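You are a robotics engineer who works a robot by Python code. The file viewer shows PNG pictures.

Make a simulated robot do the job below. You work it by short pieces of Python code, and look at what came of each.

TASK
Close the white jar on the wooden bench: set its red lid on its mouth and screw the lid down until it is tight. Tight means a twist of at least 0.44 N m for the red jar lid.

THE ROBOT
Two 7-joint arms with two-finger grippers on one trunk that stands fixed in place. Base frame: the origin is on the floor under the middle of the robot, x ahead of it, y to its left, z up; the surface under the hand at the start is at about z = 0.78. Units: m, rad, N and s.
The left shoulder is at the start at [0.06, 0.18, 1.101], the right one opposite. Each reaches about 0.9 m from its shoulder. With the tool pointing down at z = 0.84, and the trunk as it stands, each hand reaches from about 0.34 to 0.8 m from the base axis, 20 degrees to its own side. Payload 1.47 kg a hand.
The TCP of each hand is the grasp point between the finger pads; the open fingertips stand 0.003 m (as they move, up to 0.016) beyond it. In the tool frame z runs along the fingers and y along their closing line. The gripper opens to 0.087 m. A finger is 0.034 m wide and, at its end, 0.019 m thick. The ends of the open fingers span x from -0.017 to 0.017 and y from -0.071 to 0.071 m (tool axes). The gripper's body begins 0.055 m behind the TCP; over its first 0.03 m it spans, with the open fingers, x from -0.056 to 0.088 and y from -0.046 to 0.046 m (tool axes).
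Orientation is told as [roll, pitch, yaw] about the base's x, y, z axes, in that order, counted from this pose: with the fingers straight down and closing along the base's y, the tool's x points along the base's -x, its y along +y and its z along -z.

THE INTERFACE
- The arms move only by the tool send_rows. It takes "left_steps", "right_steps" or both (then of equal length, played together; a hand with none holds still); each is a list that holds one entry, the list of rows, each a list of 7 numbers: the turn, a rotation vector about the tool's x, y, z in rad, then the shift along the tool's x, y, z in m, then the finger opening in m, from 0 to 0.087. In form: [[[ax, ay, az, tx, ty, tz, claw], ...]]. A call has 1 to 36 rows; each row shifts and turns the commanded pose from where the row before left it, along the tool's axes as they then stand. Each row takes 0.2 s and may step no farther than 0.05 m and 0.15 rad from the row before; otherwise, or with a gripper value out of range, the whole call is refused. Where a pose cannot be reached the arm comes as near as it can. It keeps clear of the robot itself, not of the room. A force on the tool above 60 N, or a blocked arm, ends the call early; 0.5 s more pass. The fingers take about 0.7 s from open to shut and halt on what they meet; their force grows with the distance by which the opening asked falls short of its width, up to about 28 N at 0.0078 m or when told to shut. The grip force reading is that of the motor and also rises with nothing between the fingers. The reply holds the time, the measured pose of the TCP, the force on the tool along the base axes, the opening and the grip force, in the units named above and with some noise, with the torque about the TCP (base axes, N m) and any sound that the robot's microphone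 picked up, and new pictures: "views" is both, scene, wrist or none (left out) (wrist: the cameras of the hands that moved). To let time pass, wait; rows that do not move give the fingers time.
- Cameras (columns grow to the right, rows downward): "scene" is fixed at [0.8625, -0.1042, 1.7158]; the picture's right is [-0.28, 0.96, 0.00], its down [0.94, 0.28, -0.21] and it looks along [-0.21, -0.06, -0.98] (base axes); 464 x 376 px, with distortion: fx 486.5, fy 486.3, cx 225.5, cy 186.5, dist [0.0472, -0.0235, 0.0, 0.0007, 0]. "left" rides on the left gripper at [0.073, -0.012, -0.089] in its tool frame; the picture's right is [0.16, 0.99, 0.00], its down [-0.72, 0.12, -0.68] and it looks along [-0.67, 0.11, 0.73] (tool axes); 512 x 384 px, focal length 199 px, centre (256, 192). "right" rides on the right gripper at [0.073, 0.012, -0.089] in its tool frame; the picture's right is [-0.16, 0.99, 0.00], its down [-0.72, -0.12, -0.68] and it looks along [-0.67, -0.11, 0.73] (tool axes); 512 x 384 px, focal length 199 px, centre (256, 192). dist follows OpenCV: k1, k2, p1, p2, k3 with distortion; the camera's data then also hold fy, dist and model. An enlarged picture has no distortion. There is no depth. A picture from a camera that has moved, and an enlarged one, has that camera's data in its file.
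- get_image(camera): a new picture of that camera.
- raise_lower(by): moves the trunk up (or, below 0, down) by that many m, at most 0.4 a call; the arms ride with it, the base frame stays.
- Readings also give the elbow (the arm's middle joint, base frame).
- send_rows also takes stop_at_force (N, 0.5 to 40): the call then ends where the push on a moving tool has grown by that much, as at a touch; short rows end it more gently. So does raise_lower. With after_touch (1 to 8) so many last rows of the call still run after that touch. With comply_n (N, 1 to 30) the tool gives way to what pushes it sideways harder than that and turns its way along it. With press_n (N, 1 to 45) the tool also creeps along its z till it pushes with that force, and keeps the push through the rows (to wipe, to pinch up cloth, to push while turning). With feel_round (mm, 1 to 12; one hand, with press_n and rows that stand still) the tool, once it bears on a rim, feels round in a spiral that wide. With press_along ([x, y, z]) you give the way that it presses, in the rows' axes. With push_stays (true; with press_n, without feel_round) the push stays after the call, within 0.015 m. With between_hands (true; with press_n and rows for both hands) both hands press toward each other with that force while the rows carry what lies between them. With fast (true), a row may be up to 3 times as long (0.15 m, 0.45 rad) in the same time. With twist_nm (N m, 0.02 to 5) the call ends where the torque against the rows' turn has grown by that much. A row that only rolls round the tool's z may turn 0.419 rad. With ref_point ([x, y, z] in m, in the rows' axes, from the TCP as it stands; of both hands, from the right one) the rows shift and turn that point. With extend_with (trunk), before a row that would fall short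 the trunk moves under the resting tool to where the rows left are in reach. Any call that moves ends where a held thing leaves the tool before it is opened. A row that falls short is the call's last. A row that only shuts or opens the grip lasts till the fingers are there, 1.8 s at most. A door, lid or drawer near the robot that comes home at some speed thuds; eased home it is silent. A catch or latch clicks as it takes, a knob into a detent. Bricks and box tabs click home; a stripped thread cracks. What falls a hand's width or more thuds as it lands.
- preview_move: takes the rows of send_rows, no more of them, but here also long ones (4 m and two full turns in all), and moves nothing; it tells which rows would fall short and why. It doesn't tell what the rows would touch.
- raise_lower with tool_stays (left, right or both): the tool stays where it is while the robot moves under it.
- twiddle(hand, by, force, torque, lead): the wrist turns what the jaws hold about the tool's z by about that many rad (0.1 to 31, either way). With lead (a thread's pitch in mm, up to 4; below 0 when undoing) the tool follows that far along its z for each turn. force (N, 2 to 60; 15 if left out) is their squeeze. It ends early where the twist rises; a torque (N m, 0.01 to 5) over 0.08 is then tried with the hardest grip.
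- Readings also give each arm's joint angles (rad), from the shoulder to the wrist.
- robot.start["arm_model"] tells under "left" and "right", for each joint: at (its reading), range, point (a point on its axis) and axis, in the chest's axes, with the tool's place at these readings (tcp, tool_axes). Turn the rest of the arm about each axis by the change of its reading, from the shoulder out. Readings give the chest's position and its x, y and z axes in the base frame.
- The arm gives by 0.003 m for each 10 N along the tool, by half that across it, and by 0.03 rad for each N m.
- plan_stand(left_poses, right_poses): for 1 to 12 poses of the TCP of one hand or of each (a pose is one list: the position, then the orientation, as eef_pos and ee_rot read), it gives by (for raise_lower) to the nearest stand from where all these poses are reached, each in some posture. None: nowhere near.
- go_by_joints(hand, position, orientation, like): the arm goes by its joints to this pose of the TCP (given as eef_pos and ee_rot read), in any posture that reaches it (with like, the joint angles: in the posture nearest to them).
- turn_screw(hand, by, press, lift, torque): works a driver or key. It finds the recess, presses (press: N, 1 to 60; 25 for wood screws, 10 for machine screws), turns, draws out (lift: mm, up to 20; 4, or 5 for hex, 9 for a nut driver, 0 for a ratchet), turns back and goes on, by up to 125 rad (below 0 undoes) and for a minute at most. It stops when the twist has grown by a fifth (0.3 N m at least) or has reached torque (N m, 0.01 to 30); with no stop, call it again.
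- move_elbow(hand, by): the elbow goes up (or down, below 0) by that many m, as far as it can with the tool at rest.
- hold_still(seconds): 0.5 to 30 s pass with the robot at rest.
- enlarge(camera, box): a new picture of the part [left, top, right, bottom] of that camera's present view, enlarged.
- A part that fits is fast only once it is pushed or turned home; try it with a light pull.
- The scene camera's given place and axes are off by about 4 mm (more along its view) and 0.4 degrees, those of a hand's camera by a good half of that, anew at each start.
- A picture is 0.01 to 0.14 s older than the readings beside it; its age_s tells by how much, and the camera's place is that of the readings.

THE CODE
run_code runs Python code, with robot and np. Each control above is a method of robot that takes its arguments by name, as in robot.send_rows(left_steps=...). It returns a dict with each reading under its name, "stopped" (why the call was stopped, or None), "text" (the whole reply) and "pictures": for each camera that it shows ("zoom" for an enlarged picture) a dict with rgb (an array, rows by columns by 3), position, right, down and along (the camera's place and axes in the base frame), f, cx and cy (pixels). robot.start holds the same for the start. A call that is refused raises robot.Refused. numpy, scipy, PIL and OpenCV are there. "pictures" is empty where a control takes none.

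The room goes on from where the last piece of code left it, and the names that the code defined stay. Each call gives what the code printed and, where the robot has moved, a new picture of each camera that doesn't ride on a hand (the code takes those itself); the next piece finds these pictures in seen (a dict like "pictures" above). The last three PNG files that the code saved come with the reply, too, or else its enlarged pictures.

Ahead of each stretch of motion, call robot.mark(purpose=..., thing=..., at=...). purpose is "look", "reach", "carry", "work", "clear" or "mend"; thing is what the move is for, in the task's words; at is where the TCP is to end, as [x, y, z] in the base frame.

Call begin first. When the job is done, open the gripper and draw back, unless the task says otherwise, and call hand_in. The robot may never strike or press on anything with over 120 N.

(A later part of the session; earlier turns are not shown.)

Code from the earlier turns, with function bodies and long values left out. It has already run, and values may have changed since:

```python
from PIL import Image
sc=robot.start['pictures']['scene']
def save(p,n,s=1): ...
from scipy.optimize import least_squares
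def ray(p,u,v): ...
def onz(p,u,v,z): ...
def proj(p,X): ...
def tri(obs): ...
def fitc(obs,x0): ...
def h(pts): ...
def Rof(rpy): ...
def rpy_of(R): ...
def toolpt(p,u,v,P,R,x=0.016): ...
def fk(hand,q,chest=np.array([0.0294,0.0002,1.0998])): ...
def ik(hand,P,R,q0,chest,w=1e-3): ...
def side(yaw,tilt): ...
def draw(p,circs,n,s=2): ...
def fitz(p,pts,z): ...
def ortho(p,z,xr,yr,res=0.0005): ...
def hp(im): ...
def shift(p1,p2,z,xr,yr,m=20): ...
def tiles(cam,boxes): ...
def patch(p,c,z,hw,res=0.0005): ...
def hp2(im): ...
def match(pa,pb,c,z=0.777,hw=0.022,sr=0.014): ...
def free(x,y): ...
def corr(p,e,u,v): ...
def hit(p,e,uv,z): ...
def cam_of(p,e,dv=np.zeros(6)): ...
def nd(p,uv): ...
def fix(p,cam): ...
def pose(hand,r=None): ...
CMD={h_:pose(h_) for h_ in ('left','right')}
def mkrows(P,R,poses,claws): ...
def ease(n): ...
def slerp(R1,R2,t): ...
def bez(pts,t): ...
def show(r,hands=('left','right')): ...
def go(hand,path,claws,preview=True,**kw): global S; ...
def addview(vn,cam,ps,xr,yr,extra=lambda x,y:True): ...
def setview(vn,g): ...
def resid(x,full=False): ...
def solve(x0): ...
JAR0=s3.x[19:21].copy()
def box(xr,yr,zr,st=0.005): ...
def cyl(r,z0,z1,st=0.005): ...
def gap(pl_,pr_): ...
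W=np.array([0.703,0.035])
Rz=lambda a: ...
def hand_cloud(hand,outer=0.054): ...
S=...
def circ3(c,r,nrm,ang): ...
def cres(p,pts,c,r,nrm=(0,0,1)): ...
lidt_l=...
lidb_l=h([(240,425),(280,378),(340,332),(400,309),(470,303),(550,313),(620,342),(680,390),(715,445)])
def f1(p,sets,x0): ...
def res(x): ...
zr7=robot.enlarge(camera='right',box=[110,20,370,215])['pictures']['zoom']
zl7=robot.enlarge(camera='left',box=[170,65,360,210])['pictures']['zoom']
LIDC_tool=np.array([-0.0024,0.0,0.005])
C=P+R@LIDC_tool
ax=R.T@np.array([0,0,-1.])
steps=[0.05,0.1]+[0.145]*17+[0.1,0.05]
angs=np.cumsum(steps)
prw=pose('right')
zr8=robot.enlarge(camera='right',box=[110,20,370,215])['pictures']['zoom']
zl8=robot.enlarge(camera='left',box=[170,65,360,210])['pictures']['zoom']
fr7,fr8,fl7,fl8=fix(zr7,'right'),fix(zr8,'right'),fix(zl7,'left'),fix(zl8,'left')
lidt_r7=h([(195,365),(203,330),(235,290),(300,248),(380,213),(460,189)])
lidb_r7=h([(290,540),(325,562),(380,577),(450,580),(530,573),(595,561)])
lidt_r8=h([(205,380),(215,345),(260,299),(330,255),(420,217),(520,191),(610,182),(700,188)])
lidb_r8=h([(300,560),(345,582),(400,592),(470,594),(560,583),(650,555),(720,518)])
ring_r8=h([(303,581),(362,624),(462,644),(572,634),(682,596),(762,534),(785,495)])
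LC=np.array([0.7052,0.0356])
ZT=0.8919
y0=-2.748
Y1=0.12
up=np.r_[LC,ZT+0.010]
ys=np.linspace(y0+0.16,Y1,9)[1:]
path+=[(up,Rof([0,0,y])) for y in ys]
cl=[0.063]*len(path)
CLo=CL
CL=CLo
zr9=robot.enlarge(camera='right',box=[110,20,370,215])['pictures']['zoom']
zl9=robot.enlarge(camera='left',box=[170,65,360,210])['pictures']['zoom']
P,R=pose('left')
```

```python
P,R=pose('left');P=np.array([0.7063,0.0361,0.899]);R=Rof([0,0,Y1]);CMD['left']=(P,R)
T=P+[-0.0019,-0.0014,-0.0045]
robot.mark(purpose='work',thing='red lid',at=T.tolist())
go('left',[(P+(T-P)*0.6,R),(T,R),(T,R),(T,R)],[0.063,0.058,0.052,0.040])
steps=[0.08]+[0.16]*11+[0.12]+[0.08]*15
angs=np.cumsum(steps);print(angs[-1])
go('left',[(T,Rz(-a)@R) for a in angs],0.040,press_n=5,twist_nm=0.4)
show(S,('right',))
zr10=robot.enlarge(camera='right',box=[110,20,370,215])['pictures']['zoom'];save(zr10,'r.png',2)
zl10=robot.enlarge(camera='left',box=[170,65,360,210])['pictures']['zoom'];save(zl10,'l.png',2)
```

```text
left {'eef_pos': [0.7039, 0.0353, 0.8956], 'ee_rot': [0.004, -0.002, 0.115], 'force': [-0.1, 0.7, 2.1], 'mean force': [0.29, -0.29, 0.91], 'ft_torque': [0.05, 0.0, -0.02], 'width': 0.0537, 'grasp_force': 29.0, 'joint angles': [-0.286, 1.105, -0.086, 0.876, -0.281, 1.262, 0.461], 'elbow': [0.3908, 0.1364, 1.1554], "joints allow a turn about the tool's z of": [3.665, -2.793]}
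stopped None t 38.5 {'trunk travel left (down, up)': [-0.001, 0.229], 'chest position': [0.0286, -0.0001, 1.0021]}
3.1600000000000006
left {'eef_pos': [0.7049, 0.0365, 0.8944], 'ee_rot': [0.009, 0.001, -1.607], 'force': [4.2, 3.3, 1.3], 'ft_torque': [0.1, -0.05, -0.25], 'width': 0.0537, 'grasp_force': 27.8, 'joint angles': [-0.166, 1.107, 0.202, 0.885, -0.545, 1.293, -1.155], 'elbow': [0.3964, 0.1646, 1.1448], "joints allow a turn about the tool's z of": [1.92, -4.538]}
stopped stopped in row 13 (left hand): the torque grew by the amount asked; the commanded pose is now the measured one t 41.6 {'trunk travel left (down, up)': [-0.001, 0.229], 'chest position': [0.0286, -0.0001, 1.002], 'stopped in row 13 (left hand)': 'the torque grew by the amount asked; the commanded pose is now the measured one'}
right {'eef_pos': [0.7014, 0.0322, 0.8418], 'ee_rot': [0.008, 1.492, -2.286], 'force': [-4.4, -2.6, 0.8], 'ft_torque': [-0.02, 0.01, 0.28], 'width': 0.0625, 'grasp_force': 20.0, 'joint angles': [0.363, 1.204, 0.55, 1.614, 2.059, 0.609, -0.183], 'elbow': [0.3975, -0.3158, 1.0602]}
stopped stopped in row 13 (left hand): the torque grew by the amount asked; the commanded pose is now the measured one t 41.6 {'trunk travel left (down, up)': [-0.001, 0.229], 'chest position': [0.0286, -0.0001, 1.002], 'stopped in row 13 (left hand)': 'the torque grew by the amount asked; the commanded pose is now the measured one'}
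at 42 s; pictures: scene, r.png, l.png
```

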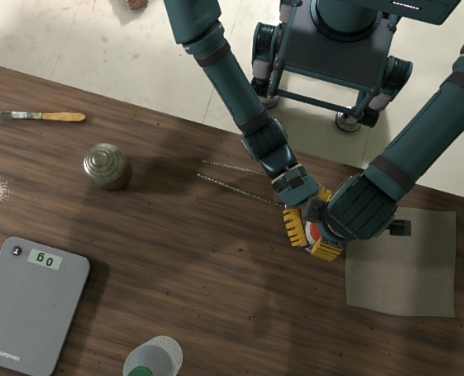

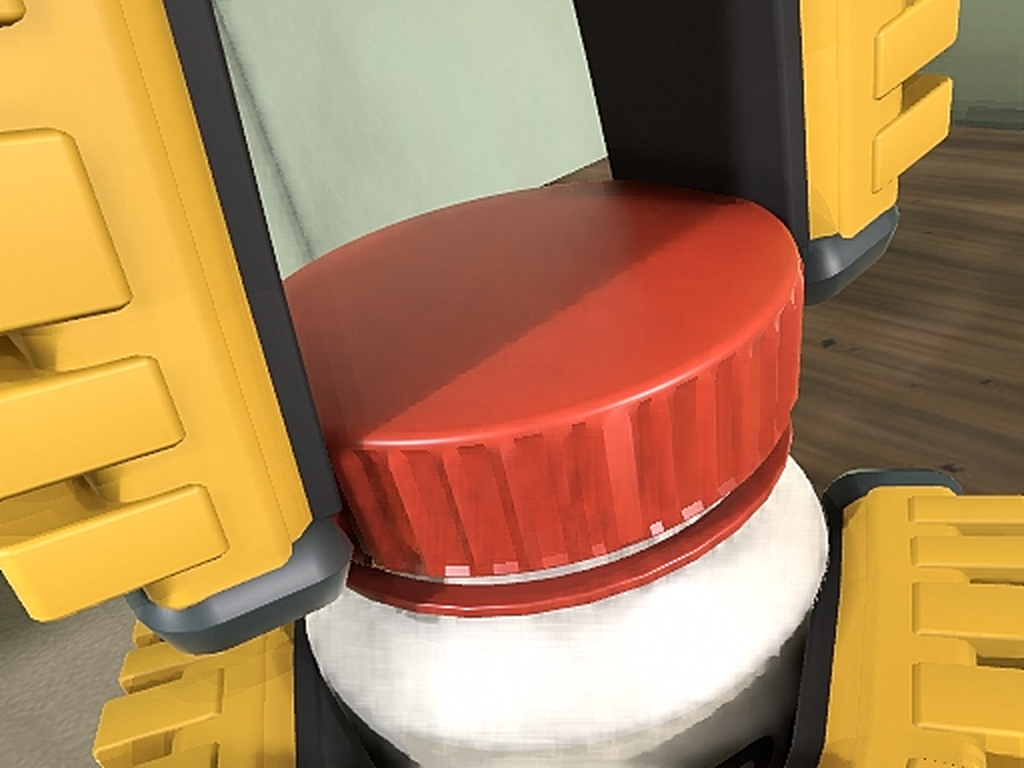

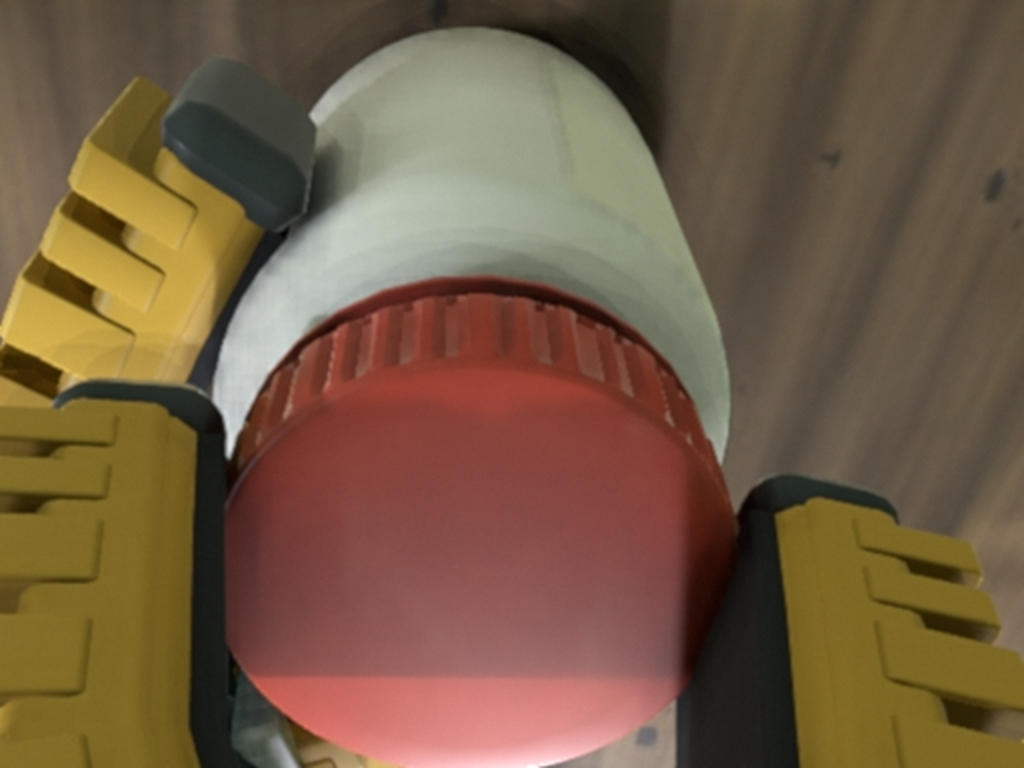

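```python
pr10=robot.get_image(camera='right')['pictures']['right'];save(pr10,'r.png',2)
pl10=robot.get_image(camera='left')['pictures']['left'];save(pl10,'l.png',2)
zs10=robot.enlarge(camera='scene',box=[260,170,370,280])['pictures']['zoom'];save(zs10,'z1.png',2)
fr10=fix(zr10,'right')
lidt_r10=h([(300,265),(360,237),(440,208),(530,189),(630,181),(720,190),(780,218),(802,260)]);lidb_r10=h([(400,573),(450,578),(520,574),(600,555),(680,524),(740,486),(785,430)])
ring_r10=h([(350,591),(400,610),(470,616),(560,609),(650,582),(720,543),(770,492),(792,445)])
print('lid',f1(fr10,[(lidb_r10,-0.0146,0.0304),(lidt_r10,-0.0005,0.0302)],np.r_[W,0.89]),'ring',f1(fr10,[(ring_r10,0,0.0304)],np.r_[W,0.872]))
for z_,r_ in ((zr8,ring_r8),(zr10,ring_r10)):
    f_=fix(z_,'right');c,_=f1(f_,[(r_,0,0.0304)],np.r_[W,0.872])
    Rc=np.c_[z_['right'],z_['down'],z_['along']];Rt=np.c_[[-0.16,0.99,0],[-0.72,-0.12,-0.68],[-0.67,-0.11,0.73]]
    print('ring in right tool',Rt@(Rc.T@(c-z_['position']))+[0.073,0.012,-0.089])
```

```text
lid (array([0.7044, 0.0379, 0.8922]), np.float64(0.47)) ring (array([0.7047, 0.0383, 0.8722]), np.float64(0.42))
ring in right tool [2.9058235e-02 3.6576600e-05 1.4489258e-03]
ring in right tool [0.03021936 0.00022407 0.0042698 ]
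at 42 s; pictures: r.png, l.png, z1.png
```

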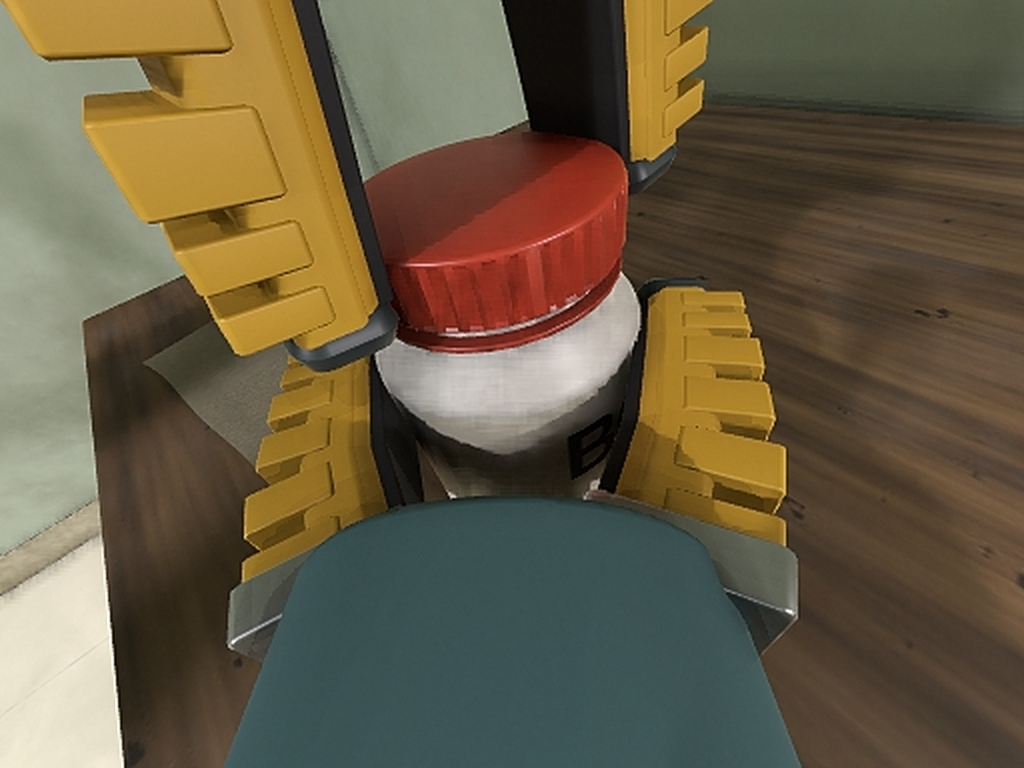

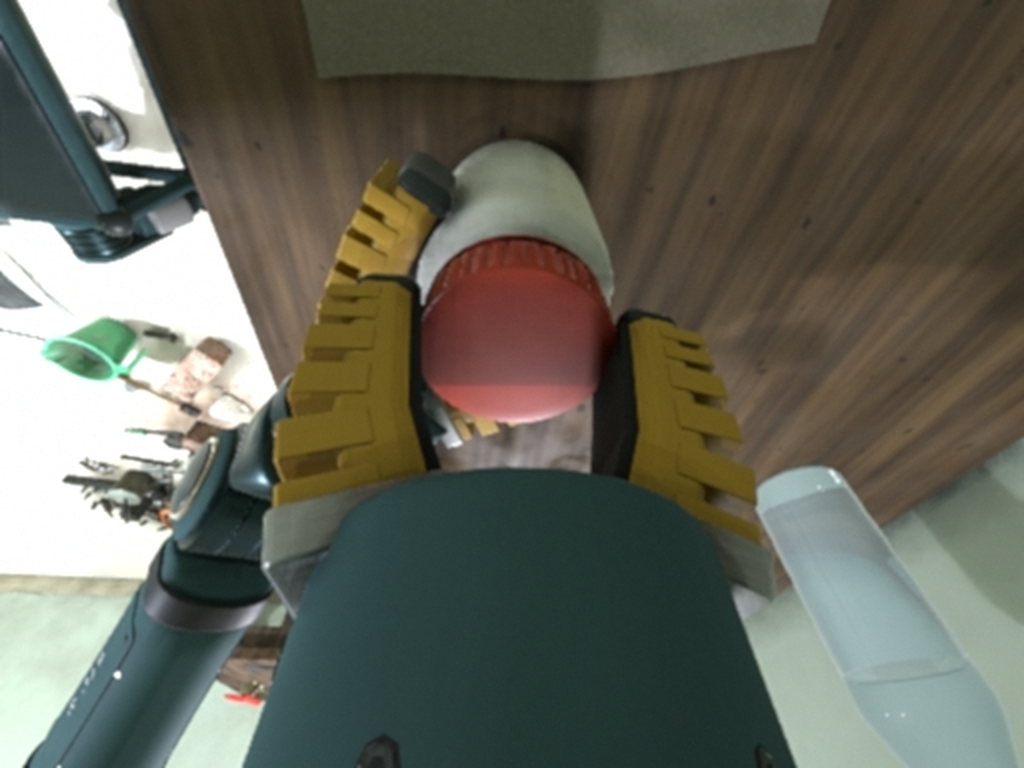

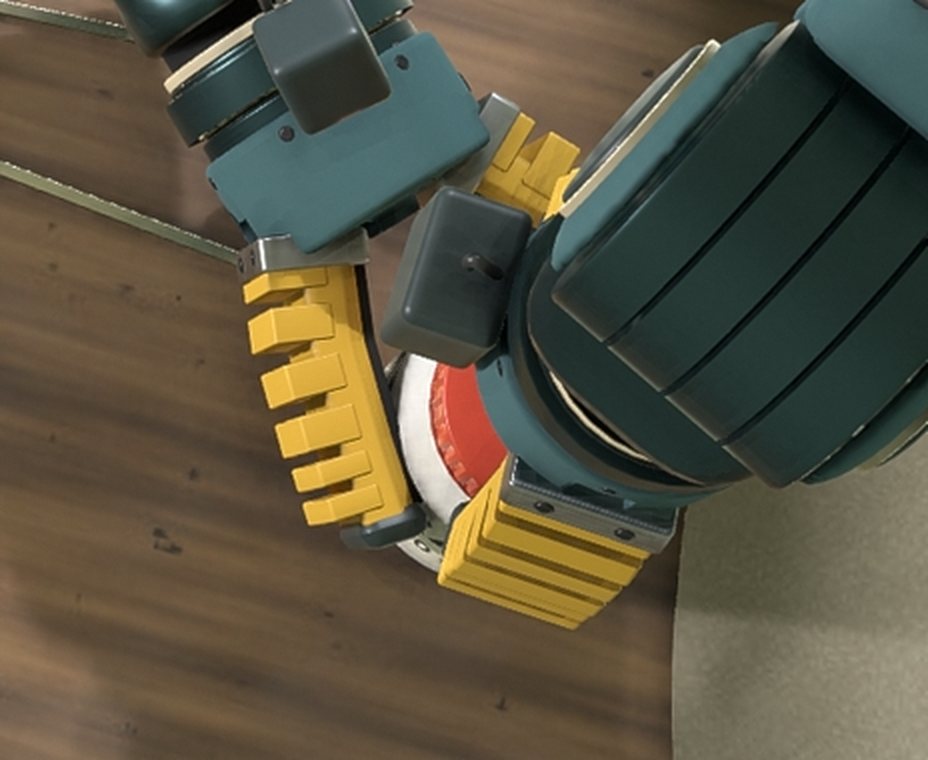

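```python
robot.mark(purpose='work',thing='white jar',at=S['right_eef_pos'])
S=robot.send_rows(right_steps=[[[0,0,0,0,0,0,0.0]]*2]);show(S)
zr11=robot.enlarge(camera='right',box=[110,60,370,255])['pictures']['zoom'];save(zr11,'r0.png',2)
```

```text
left {'eef_pos': [0.7051, 0.0363, 0.8944], 'ee_rot': [0.01, 0.001, -1.607], 'force': [3.9, 3.2, 1.5], 'mean force': [3.1, 3.26, 1.36], 'ft_torque': [0.13, -0.05, -0.32], 'width': 0.0537, 'grasp_force': 28.0, 'joint angles': [-0.166, 1.107, 0.202, 0.885, -0.546, 1.293, -1.155], 'elbow': [0.3964, 0.1646, 1.1448]}
right {'eef_pos': [0.7016, 0.0321, 0.8418], 'ee_rot': [0.012, 1.491, -2.282], 'force': [-3.9, -3.3, -0.4], 'mean force': [-3.85, -3.45, -0.11], 'ft_torque': [0.02, -0.02, 0.31], 'width': 0.0625, 'grasp_force': 28.7, 'joint angles': [0.363, 1.204, 0.552, 1.614, 2.058, 0.609, -0.183], 'elbow': [0.3949, -0.3127, 1.0589], "joints allow a turn about the tool's z of": [4.538, -3.84]}
stopped None t 42.1 {'trunk travel left (down, up)': [-0.001, 0.229], 'chest position': [0.0286, -0.0001, 1.002]}
at 42 s; pictures: scene, r0.png
```

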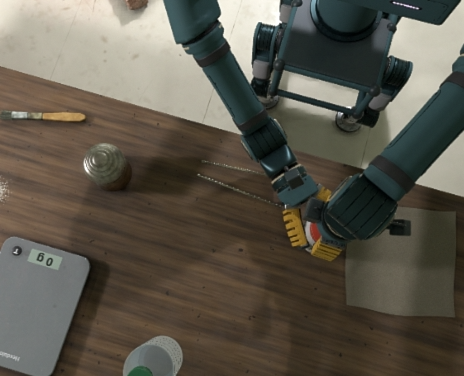

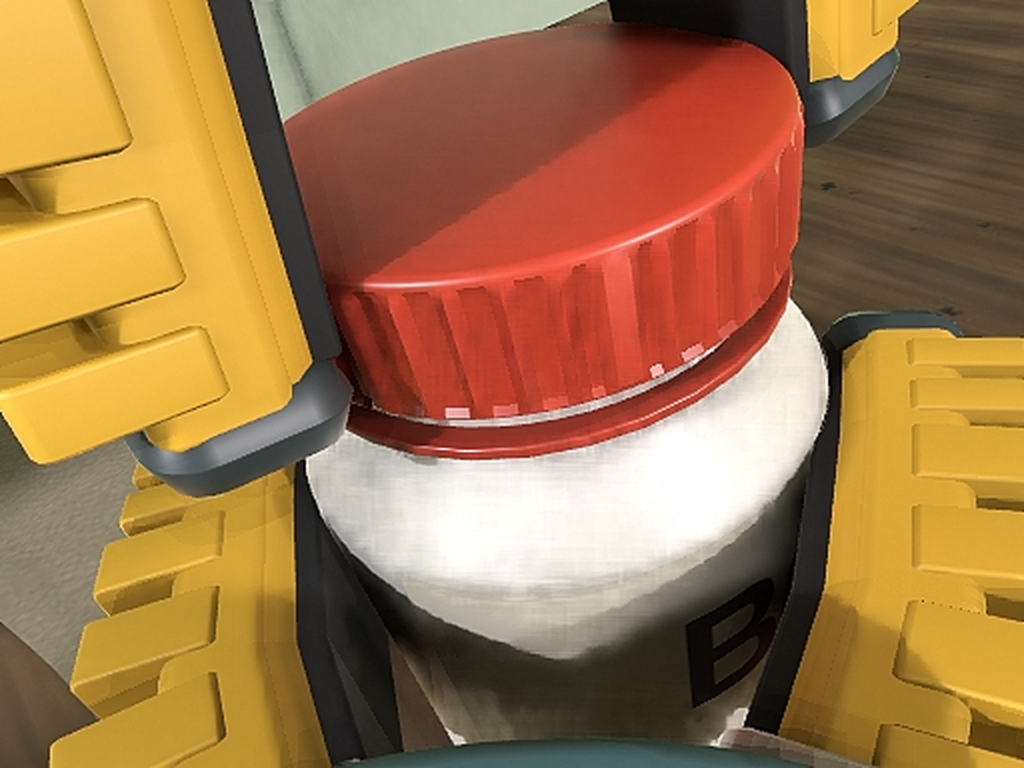

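```python
def tq(): 
    print('L tq',S['left_ft_torque'],'F',S.get('left_mean force',S['left_force']),'yaw',S['left_ee_rot'][2],'z',S['left_eef_pos'][2],'w',S['left_width'],S['left_grasp_force'],'| R tq',S['right_ft_torque'],'F',S.get('right_mean force',S['right_force']),'w',S['right_width'],S['right_grasp_force'],'|',S['stopped'])
    print([l for l in S['text'].split('\n') if 'sound' in l.lower() or 'click' in l.lower() or 'crack' in l.lower()])
robot.mark(purpose='work',thing='red lid',at=S['left_eef_pos'])
S=robot.send_rows(left_steps=[[[0,0,0.02,0,0,0,0.04]]*8],press_n=8,push_stays=True,twist_nm=0.7);tq()
zr12=robot.enlarge(camera='right',box=[110,60,370,255])['pictures']['zoom'];save(zr12,'r1.png',2)
```

```text
L tq [0.05, -0.09, 0.72] F [5.2, 1.2, 7.5] yaw -1.731 z 0.8933 w 0.0552 28.6 | R tq [0.05, -0.04, -0.65] F [-5.8, -3.3, 1.1] w 0.0623 27.7 | None
[]
at 45 s; pictures: scene, r1.png
```

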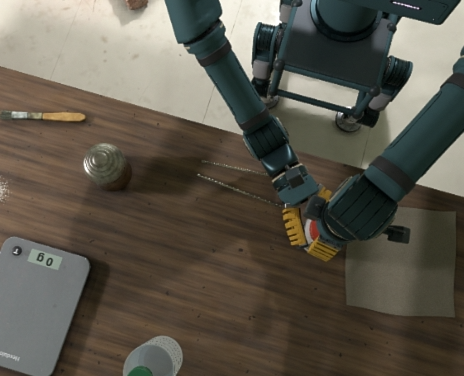

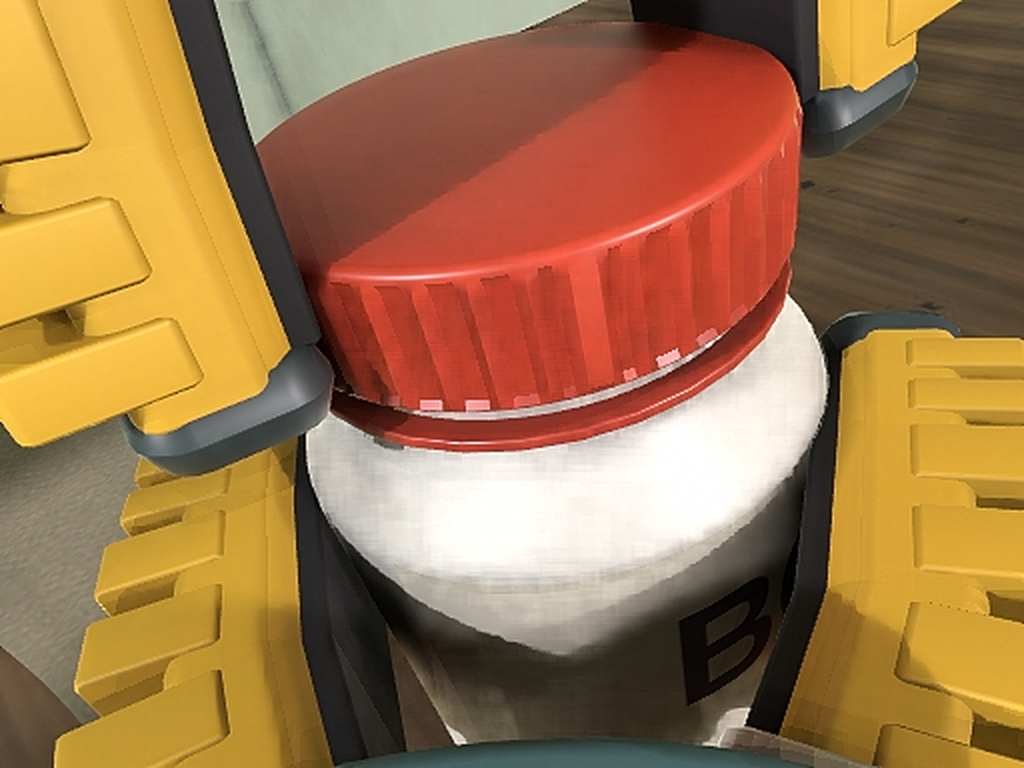

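```python
print(S['text'])
P,R=pose('left');CMD['left']=(P,R)
T=np.array([0.64,0.17,1.0]);RT=Rof([0,0,-1.3])
path=[(P,R)]*3;cl=[0.06,0.066,0.068]
for t in ease(11):
    path.append((bez([P,P+[0,0,0.075],P+[-0.02,0.04,0.11],T],t),slerp(R,RT,max(0,(t-0.3)/0.7))))
cl+=list(np.linspace(0.068,0.087,11))
CLo=CL;CL=hand_cloud('left',0.064)
print([round(float(gap(p_,pose('right'))),3) for p_ in path]);CL=CLo
robot.mark(purpose='clear',thing='red lid',at=T.tolist())
go('left',path,cl,views='wrist');show(S,('right',));print([l for l in S['text'].split('\n') if 'sound' in l.lower()])
save(S['pictures']['left'],'l.png',2)
zr13=robot.enlarge(camera='right',box=[110,60,370,255])['pictures']['zoom'];save(zr13,'r1.png',2)
zs13=robot.enlarge(camera='scene',box=[260,170,370,280])['pictures']['zoom'];save(zs13,'z1.png',2)
```

```text
time: 44.9
left_eef_pos: [0.7059, 0.0364, 0.8933]
left_ee_rot: [0.012, -0.004, -1.731]
left_force: [5.2, 1.2, 7.5]
left_still pressing with: 8
left_ft_torque: [0.05, -0.09, 0.72]
left_width: 0.0552
left_grasp_force: 28.6
left_joint angles: [-0.155, 1.114, 0.225, 0.878, -0.56, 1.295, -1.278]
left_elbow: [0.3963, 0.1637, 1.1436]
right_eef_pos: [0.702, 0.0316, 0.8418]
right_ee_rot: [0.028, 1.491, -2.295]
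right_force: [-5.8, -3.3, 1.1]
right_ft_torque: [0.05, -0.04, -0.65]
right_width: 0.0623
right_grasp_force: 27.7
right_joint angles: [0.356, 1.201, 0.543, 1.627, 2.128, 0.625, -0.236]
right_elbow: [0.3965, -0.3154, 1.059]
left joints allow a turn about the tool's z of: [1.745, -4.712]
trunk travel left (down, up): [-0.001, 0.229]
chest position: [0.0282, -0.0002, 1.0021]
chest axes: [[1.0, 0.0, 0.0006], [0.0, 1.0, 0.0001], [-0.0006, -0.0001, 1.0]]
[0.016, 0.016, 0.016, 0.028, 0.041, 0.05, 0.056, 0.066, 0.08, 0.098, 0.118, 0.137, 0.146, 0.155]
left {'eef_pos': [0.644, 0.1695, 0.9968], 'ee_rot': [-0.005, 0.0, -1.328], 'force': [0.6, 0.6, 0.3], 'ft_torque': [-0.02, -0.01, 0.0], 'width': 0.0872, 'grasp_force': 0.1, 'joint angles': [-0.031, 0.695, 0.159, 1.241, -0.463, 1.304, -1.025], 'elbow': [0.3215, 0.2543, 1.2488], "joints allow a turn about the tool's z of": [2.094, -4.887]}
stopped None t 48.9 {'trunk travel left (down, up)': [-0.001, 0.229], 'chest position': [0.0287, 0.0, 1.002]}
right {'eef_pos': [0.7028, 0.0329, 0.8409], 'ee_rot': [0.017, 1.493, -2.288], 'force': [-0.3, 0.9, -0.8], 'ft_torque': [0.0, 0.0, -0.02], 'width': 0.0623, 'grasp_force': 27.4, 'joint angles': [0.358, 1.206, 0.548, 1.613, 2.082, 0.613, -0.199], 'elbow': [0.3971, -0.3143, 1.06]}
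stopped None t 48.9 {'trunk travel left (down, up)': [-0.001, 0.229], 'chest position': [0.0287, 0.0, 1.002]}
[]
at 49 s; pictures: scene, l.png, r1.png, z1.png
```

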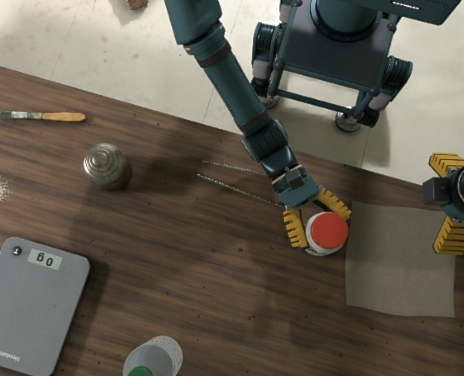

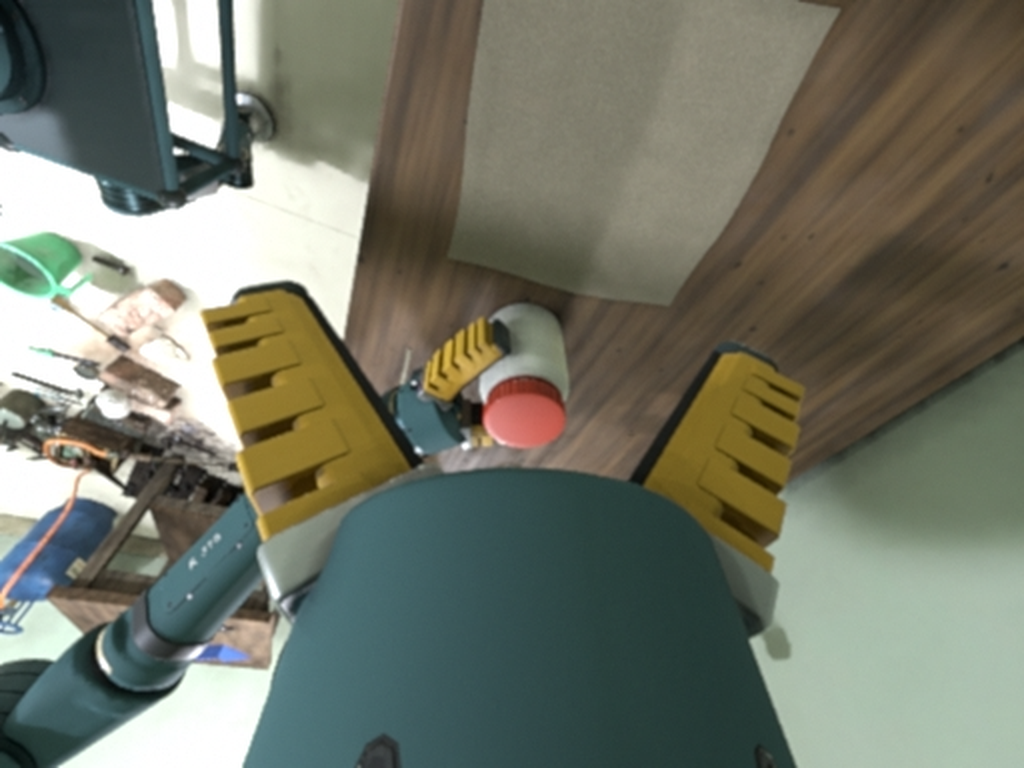

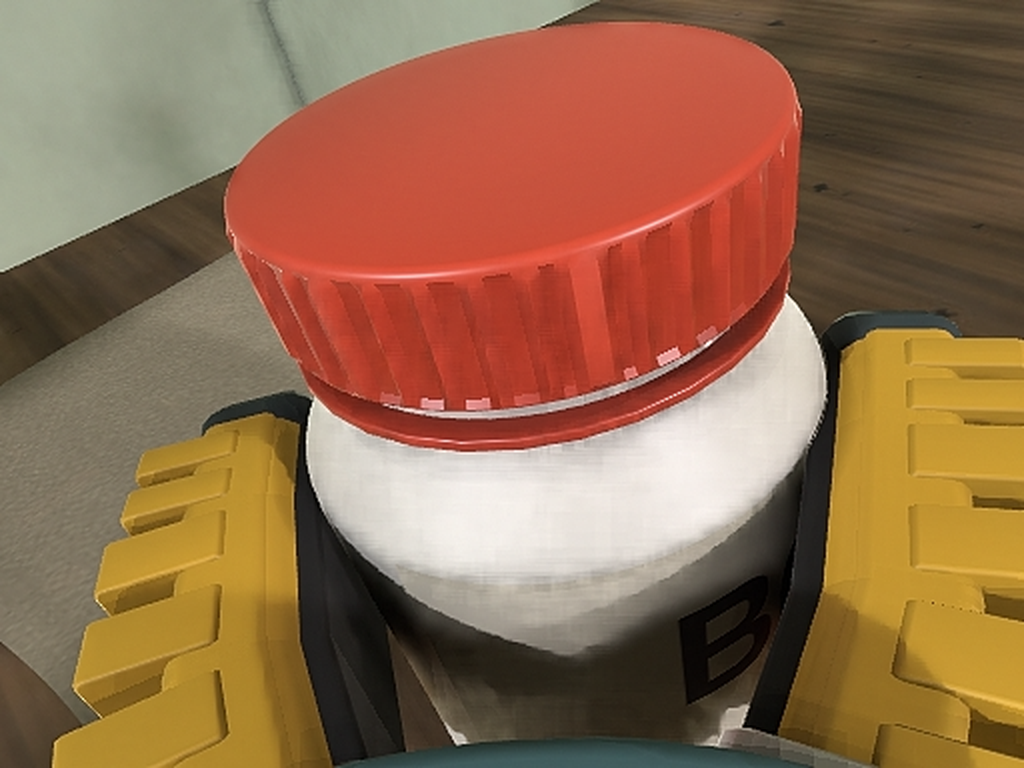

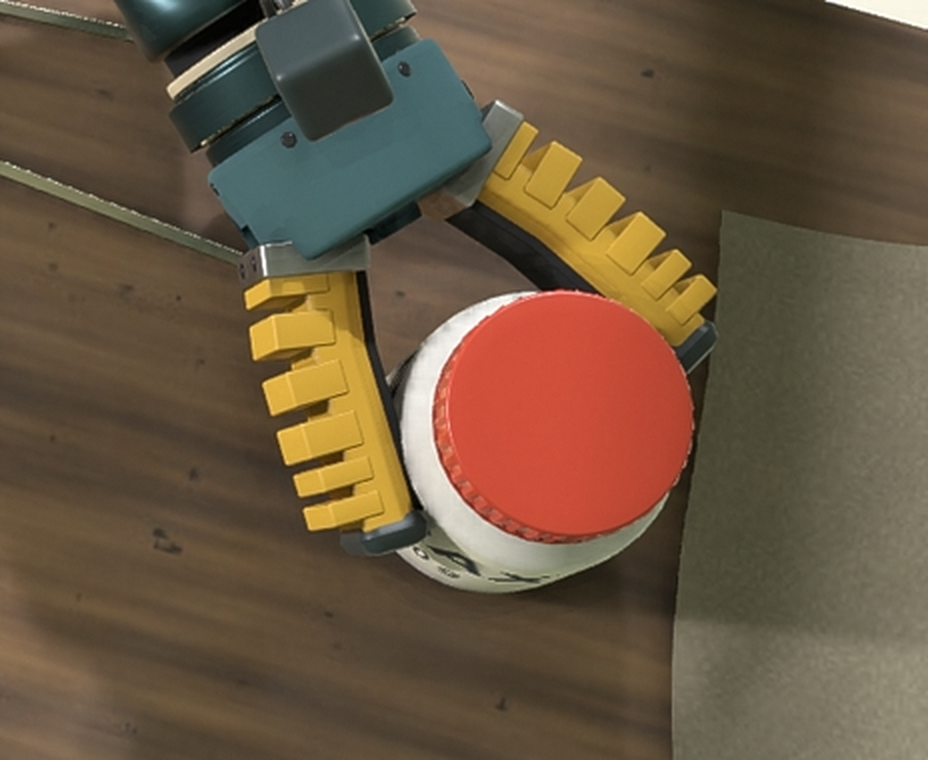

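```python
f13=fix(zr13,'right')
lt=h([(224,210),(238,168),(290,118),(380,70),(480,42),(600,22),(700,27),(770,52),(799,95)])
lb=h([(305,363),(345,391),(400,408),(470,411),(540,404),(620,383),(700,347),(760,296),(792,245)])
rg=h([(303,385),(330,412),(380,439),(470,451),(560,442),(650,416),(730,372),(775,320),(790,280)])
def res(x):
    nl=np.r_[x[3:5],1];nl/=np.linalg.norm(nl)
    return np.r_[cres(f13,lt,x[:3]-0.0005*nl,0.0302,nl),cres(f13,lb,x[:3]-0.0146*nl,0.0304,nl)]
a=least_squares(res,np.r_[W,0.892,0,0],x_scale=0.001);print('lid centre, tilt',a.x.round(4),np.std(a.fun))
nl=np.r_[a.x[3:5],1];nl/=np.linalg.norm(nl)
b=least_squares(lambda x:cres(f13,rg,x,0.0304,nl),np.r_[W,0.872],x_scale=0.001);print('ring',b.x.round(4),np.std(b.fun),'lid-ring',(a.x[:3]-b.x).round(4))
zl13=robot.enlarge(camera='left',box=[222,140,307,235])['pictures']['zoom']
x,y=a.x[:2]+[0.001,-0.002]
draw(fix(zl13,'left'),[(x,y,0.8915,0.0304),(x,y,0.855,0.036),(x,y,0.783,0.036)],'d1.png')
draw(fix(zs13,'scene'),[(*a.x[:2],0.8915,0.0304),(*a.x[:2],0.855,0.036),(*a.x[:2],0.783,0.036)],'d2.png')
```

```text
lid centre, tilt [ 0.7084  0.0384  0.8922 -0.005  -0.0015] 0.6036023730484913
ring [0.7078 0.0379 0.8731] 0.4870336744326006 lid-ring [0.0006 0.0005 0.0191]
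at 49 s; pictures: d1.png, d2.png
```

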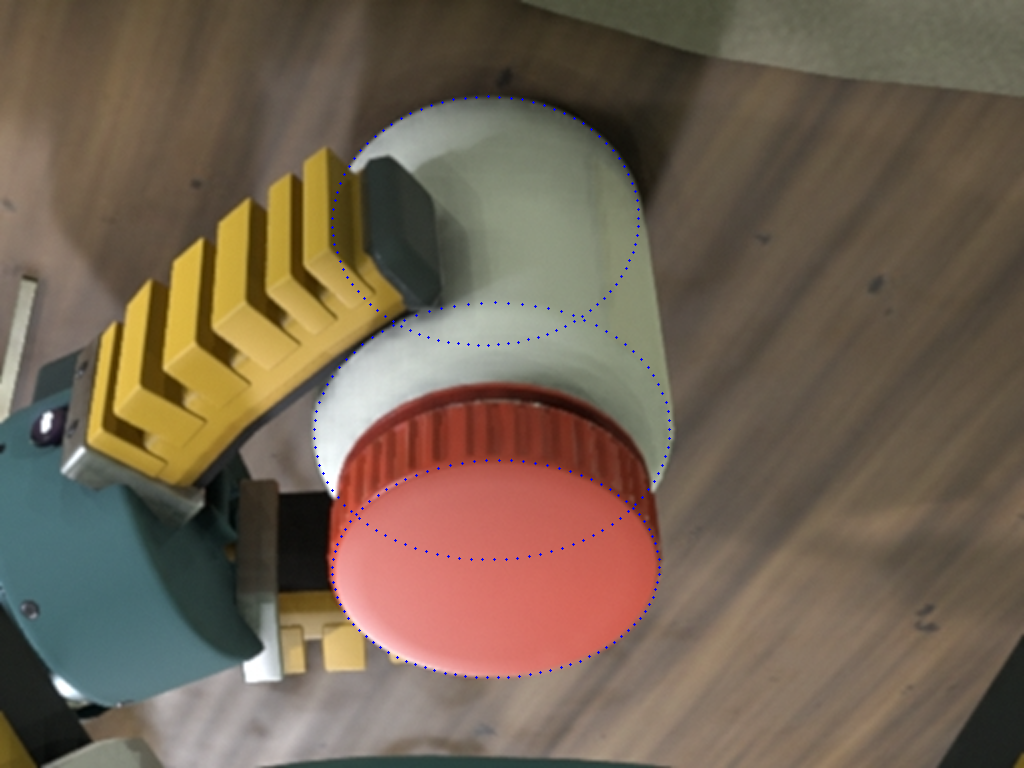

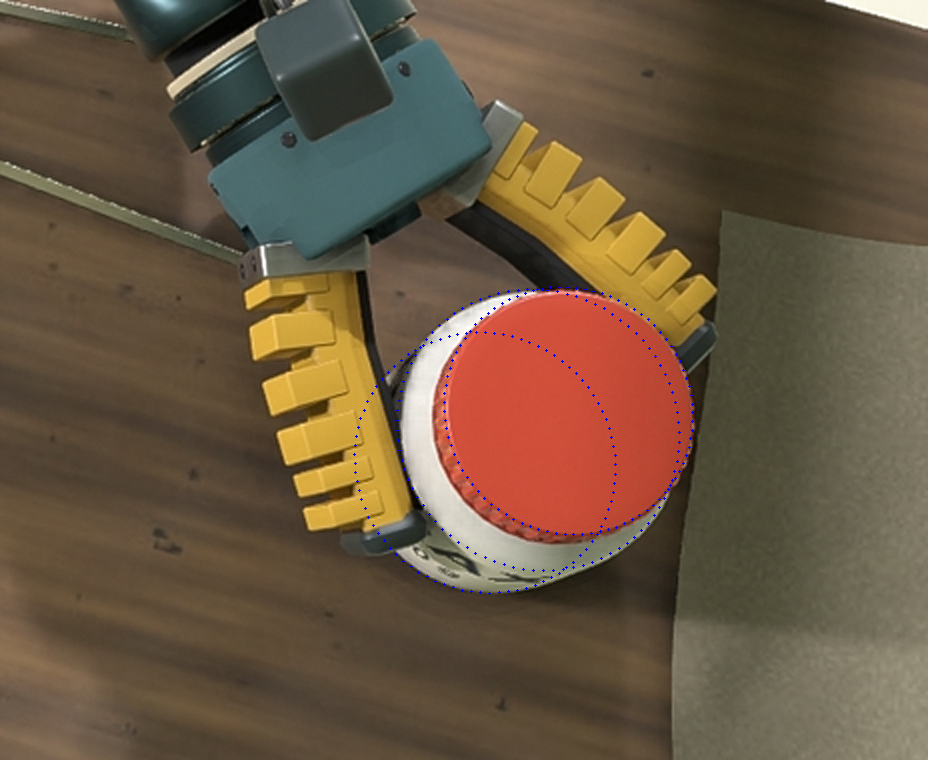

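```python
P,R=pose('right');CMD['right']=(P,R)
c0=a.x[:2].copy();off=P-np.r_[c0,P[2]]
yaw_now=np.arctan2(R[1,2],R[0,2]);dY=0.35-yaw_now;print(yaw_now,off)
n=18;path=[]
for k in range(n):
    tt=np.clip((k+1-2)/(n-3),0,1);tt=tt*tt*(3-2*tt)*0.7+0.3*tt
    Rq=Rz(dY*tt);lift=np.interp(k+1,[0,1,2,4,n-4,n],[0,0.003,0.008,0.013,0.013,0.005])
    path.append((np.r_[c0+(JAR0-c0)*tt,P[2]+lift]+Rq@off,Rq@R))
robot.mark(purpose='carry',thing='white jar',at=(path[-1][0]-[0,0,0.005]).tolist())
go('right',path,0.0)
if not S['stopped'] and S['right_width']>0.058:
    P,R=CMD['right']
    go('right',[(P-[0,0,d],R) for d in (0.002,0.004,0.005,0.006,0.007,0.008,0.009,0.010)],0.0,stop_at_force=2.5,views='wrist')
    save(S['pictures']['right'],'r.png',2)
```

```text
0.8365410892380192 [-0.00561482 -0.00547207  0.        ]
right {'eef_pos': [0.8617, -0.1663, 0.8471], 'ee_rot': [0.005, 1.486, -2.782], 'force': [0.1, 0.1, -2.7], 'ft_torque': [0.01, 0.02, 0.0], 'width': 0.0623, 'grasp_force': 26.5, 'joint angles': [0.396, 1.288, 0.492, 1.079, 2.206, 0.48, -0.077], 'elbow': [0.3987, -0.3186, 1.0259], "joints allow a turn about the tool's z of": [4.538, -3.84]}
stopped None t 52.8 {'trunk travel left (down, up)': [-0.001, 0.229], 'chest position': [0.0308, -0.0002, 1.0013]}
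right {'eef_pos': [0.8615, -0.167, 0.842], 'ee_rot': [0.02, 1.491, -2.765], 'force': [0.8, 0.3, -0.1], 'ft_torque': [0.04, -0.09, 0.0], 'width': 0.0623, 'grasp_force': 26.0, 'joint angles': [0.398, 1.299, 0.49, 1.072, 2.203, 0.49, -0.077], 'elbow': [0.3988, -0.3169, 1.0228], "joints allow a turn about the tool's z of": [4.538, -3.84]}
stopped stopped in row 6 (right hand): the force on the tool changed by as much as was asked; the commanded pose now lies on the row's line, as far along as the tool got t 54.5 {'trunk travel left (down, up)': [-0.001, 0.229], 'chest position': [0.0305, -0.0002, 1.0013], 'stopped in row 6 (right hand)': "the force on the tool changed by as much as was asked; the commanded pose now lies on the row's line, as far along as the tool got"}
at 55 s; pictures: scene, r.png
```

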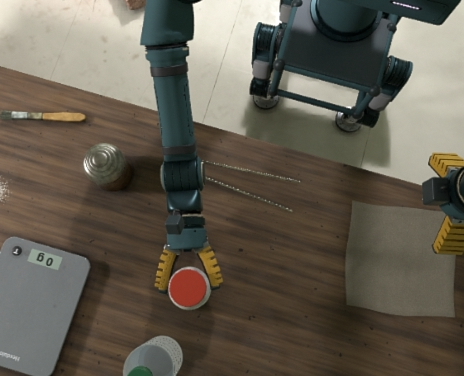

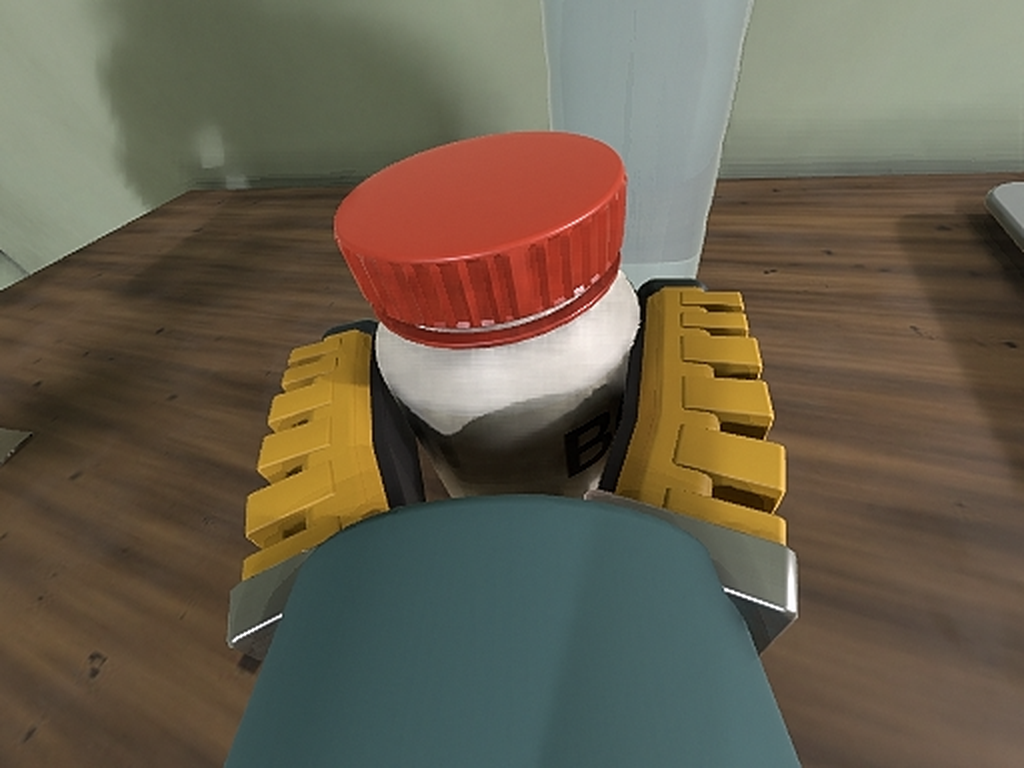

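```python
P,R=pose('right');CMD['right']=(P,R)
d=np.r_[R[:2,2],0];d/=np.linalg.norm(d)
T=P-0.15*d+[0,0,0.11]
path=[(P,R)]*4+[(bez([P,P-0.07*d+[0,0,0.005],P-0.12*d+[0,0,0.04],T],t),R) for t in ease(10)]
cl=[0.066,0.074,0.082,0.087]+[0.087]*10
robot.mark(purpose='clear',thing='white jar',at=T.tolist())
go('right',path,cl,views='both')
save(S['pictures']['right'],'r.png',2)
zs14=robot.enlarge(camera='scene',box=[150,250,228,328])['pictures']['zoom'];save(zs14,'z1.png',2)
now=np.asarray(S['pictures']['scene']['rgb']).astype(np.uint8);old=np.asarray(sc['rgb']).astype(np.uint8)
Image.fromarray(((now.astype(int)+old)//2).astype(np.uint8)).resize((928,752),Image.LANCZOS).save('o.png')
```

```text
right {'eef_pos': [0.7198, -0.2183, 0.9516], 'ee_rot': [0.022, 1.491, -2.766], 'force': [0.3, 0.4, 0.0], 'ft_torque': [0.0, 0.01, 0.0], 'width': 0.0873, 'grasp_force': 0.0, 'joint angles': [0.602, 0.771, 0.506, 1.805, 2.438, 0.672, -0.23], 'elbow': [0.3, -0.3977, 1.1763], "joints allow a turn about the tool's z of": [4.189, -4.014]}
stopped None t 58.0 {'trunk travel left (down, up)': [-0.001, 0.229], 'chest position': [0.0306, -0.0002, 1.001]}
at 58 s; pictures: scene, r.png, z1.png, o.png
```

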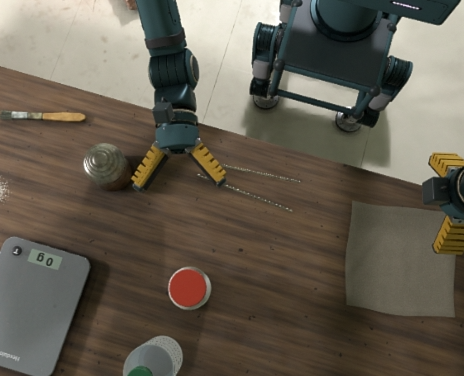

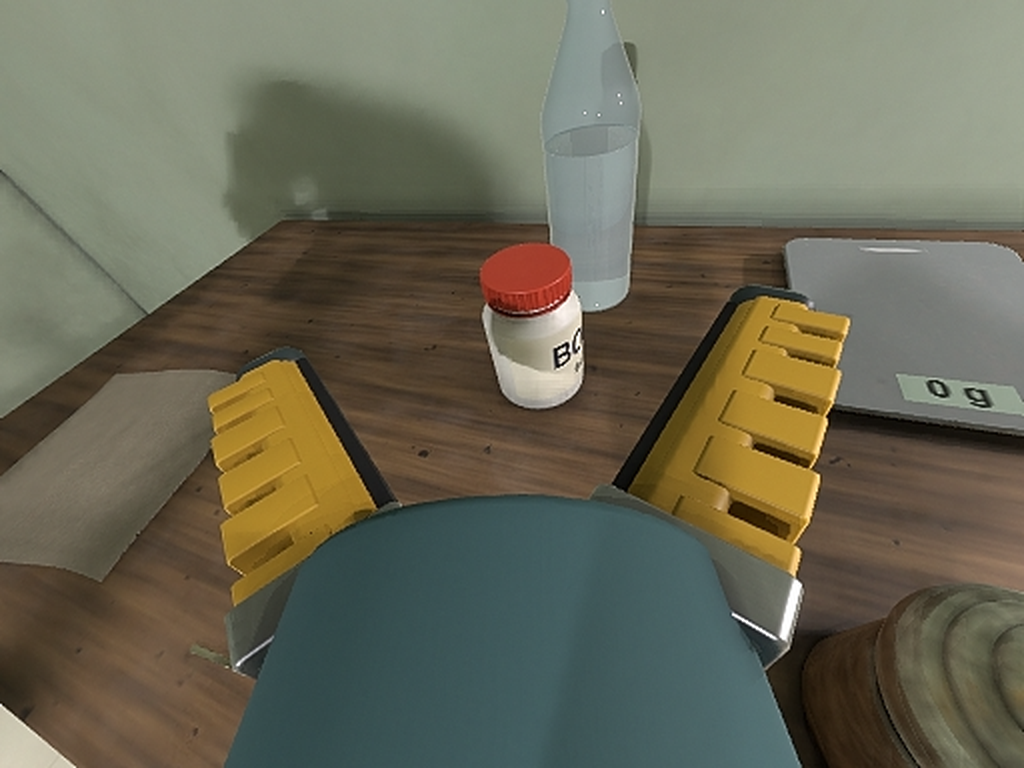

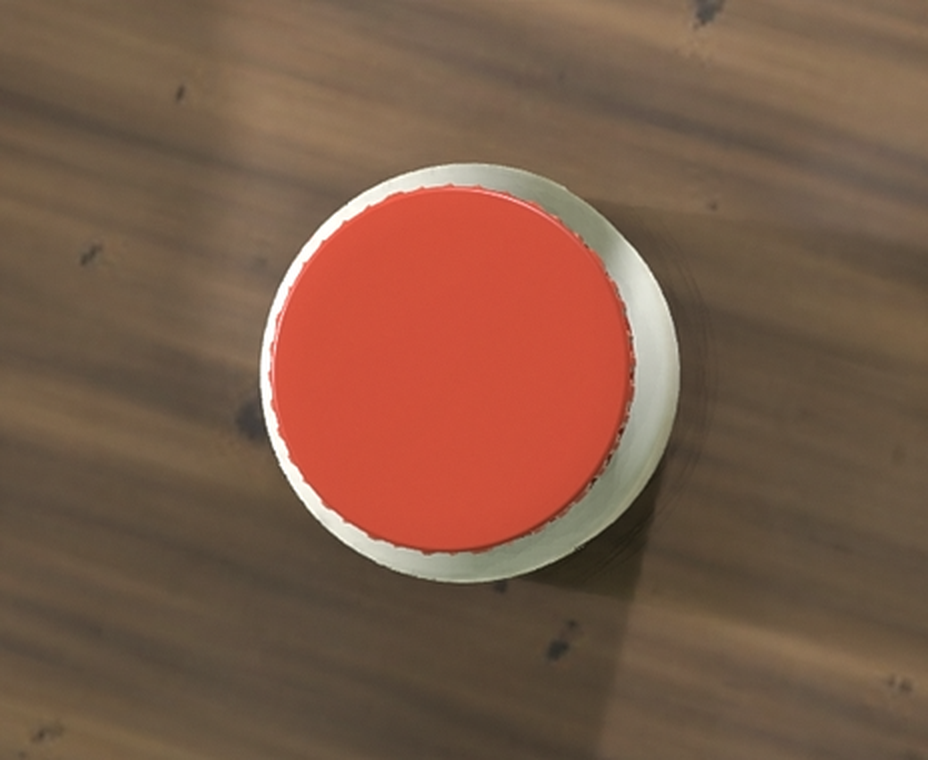

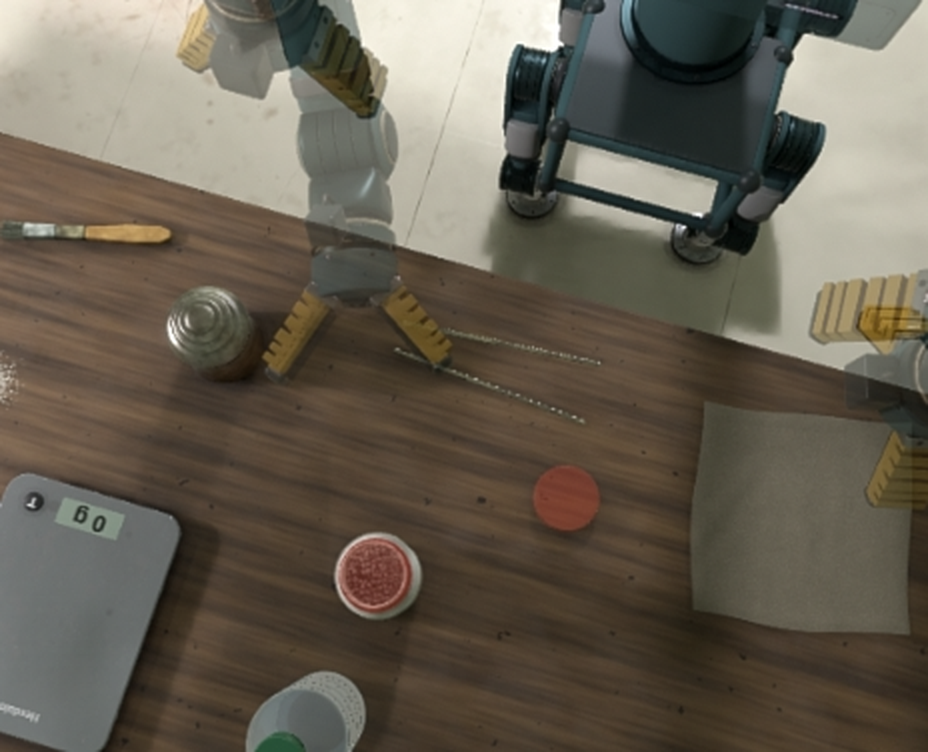

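Request:
hand_in()

```text
Handed in.
```

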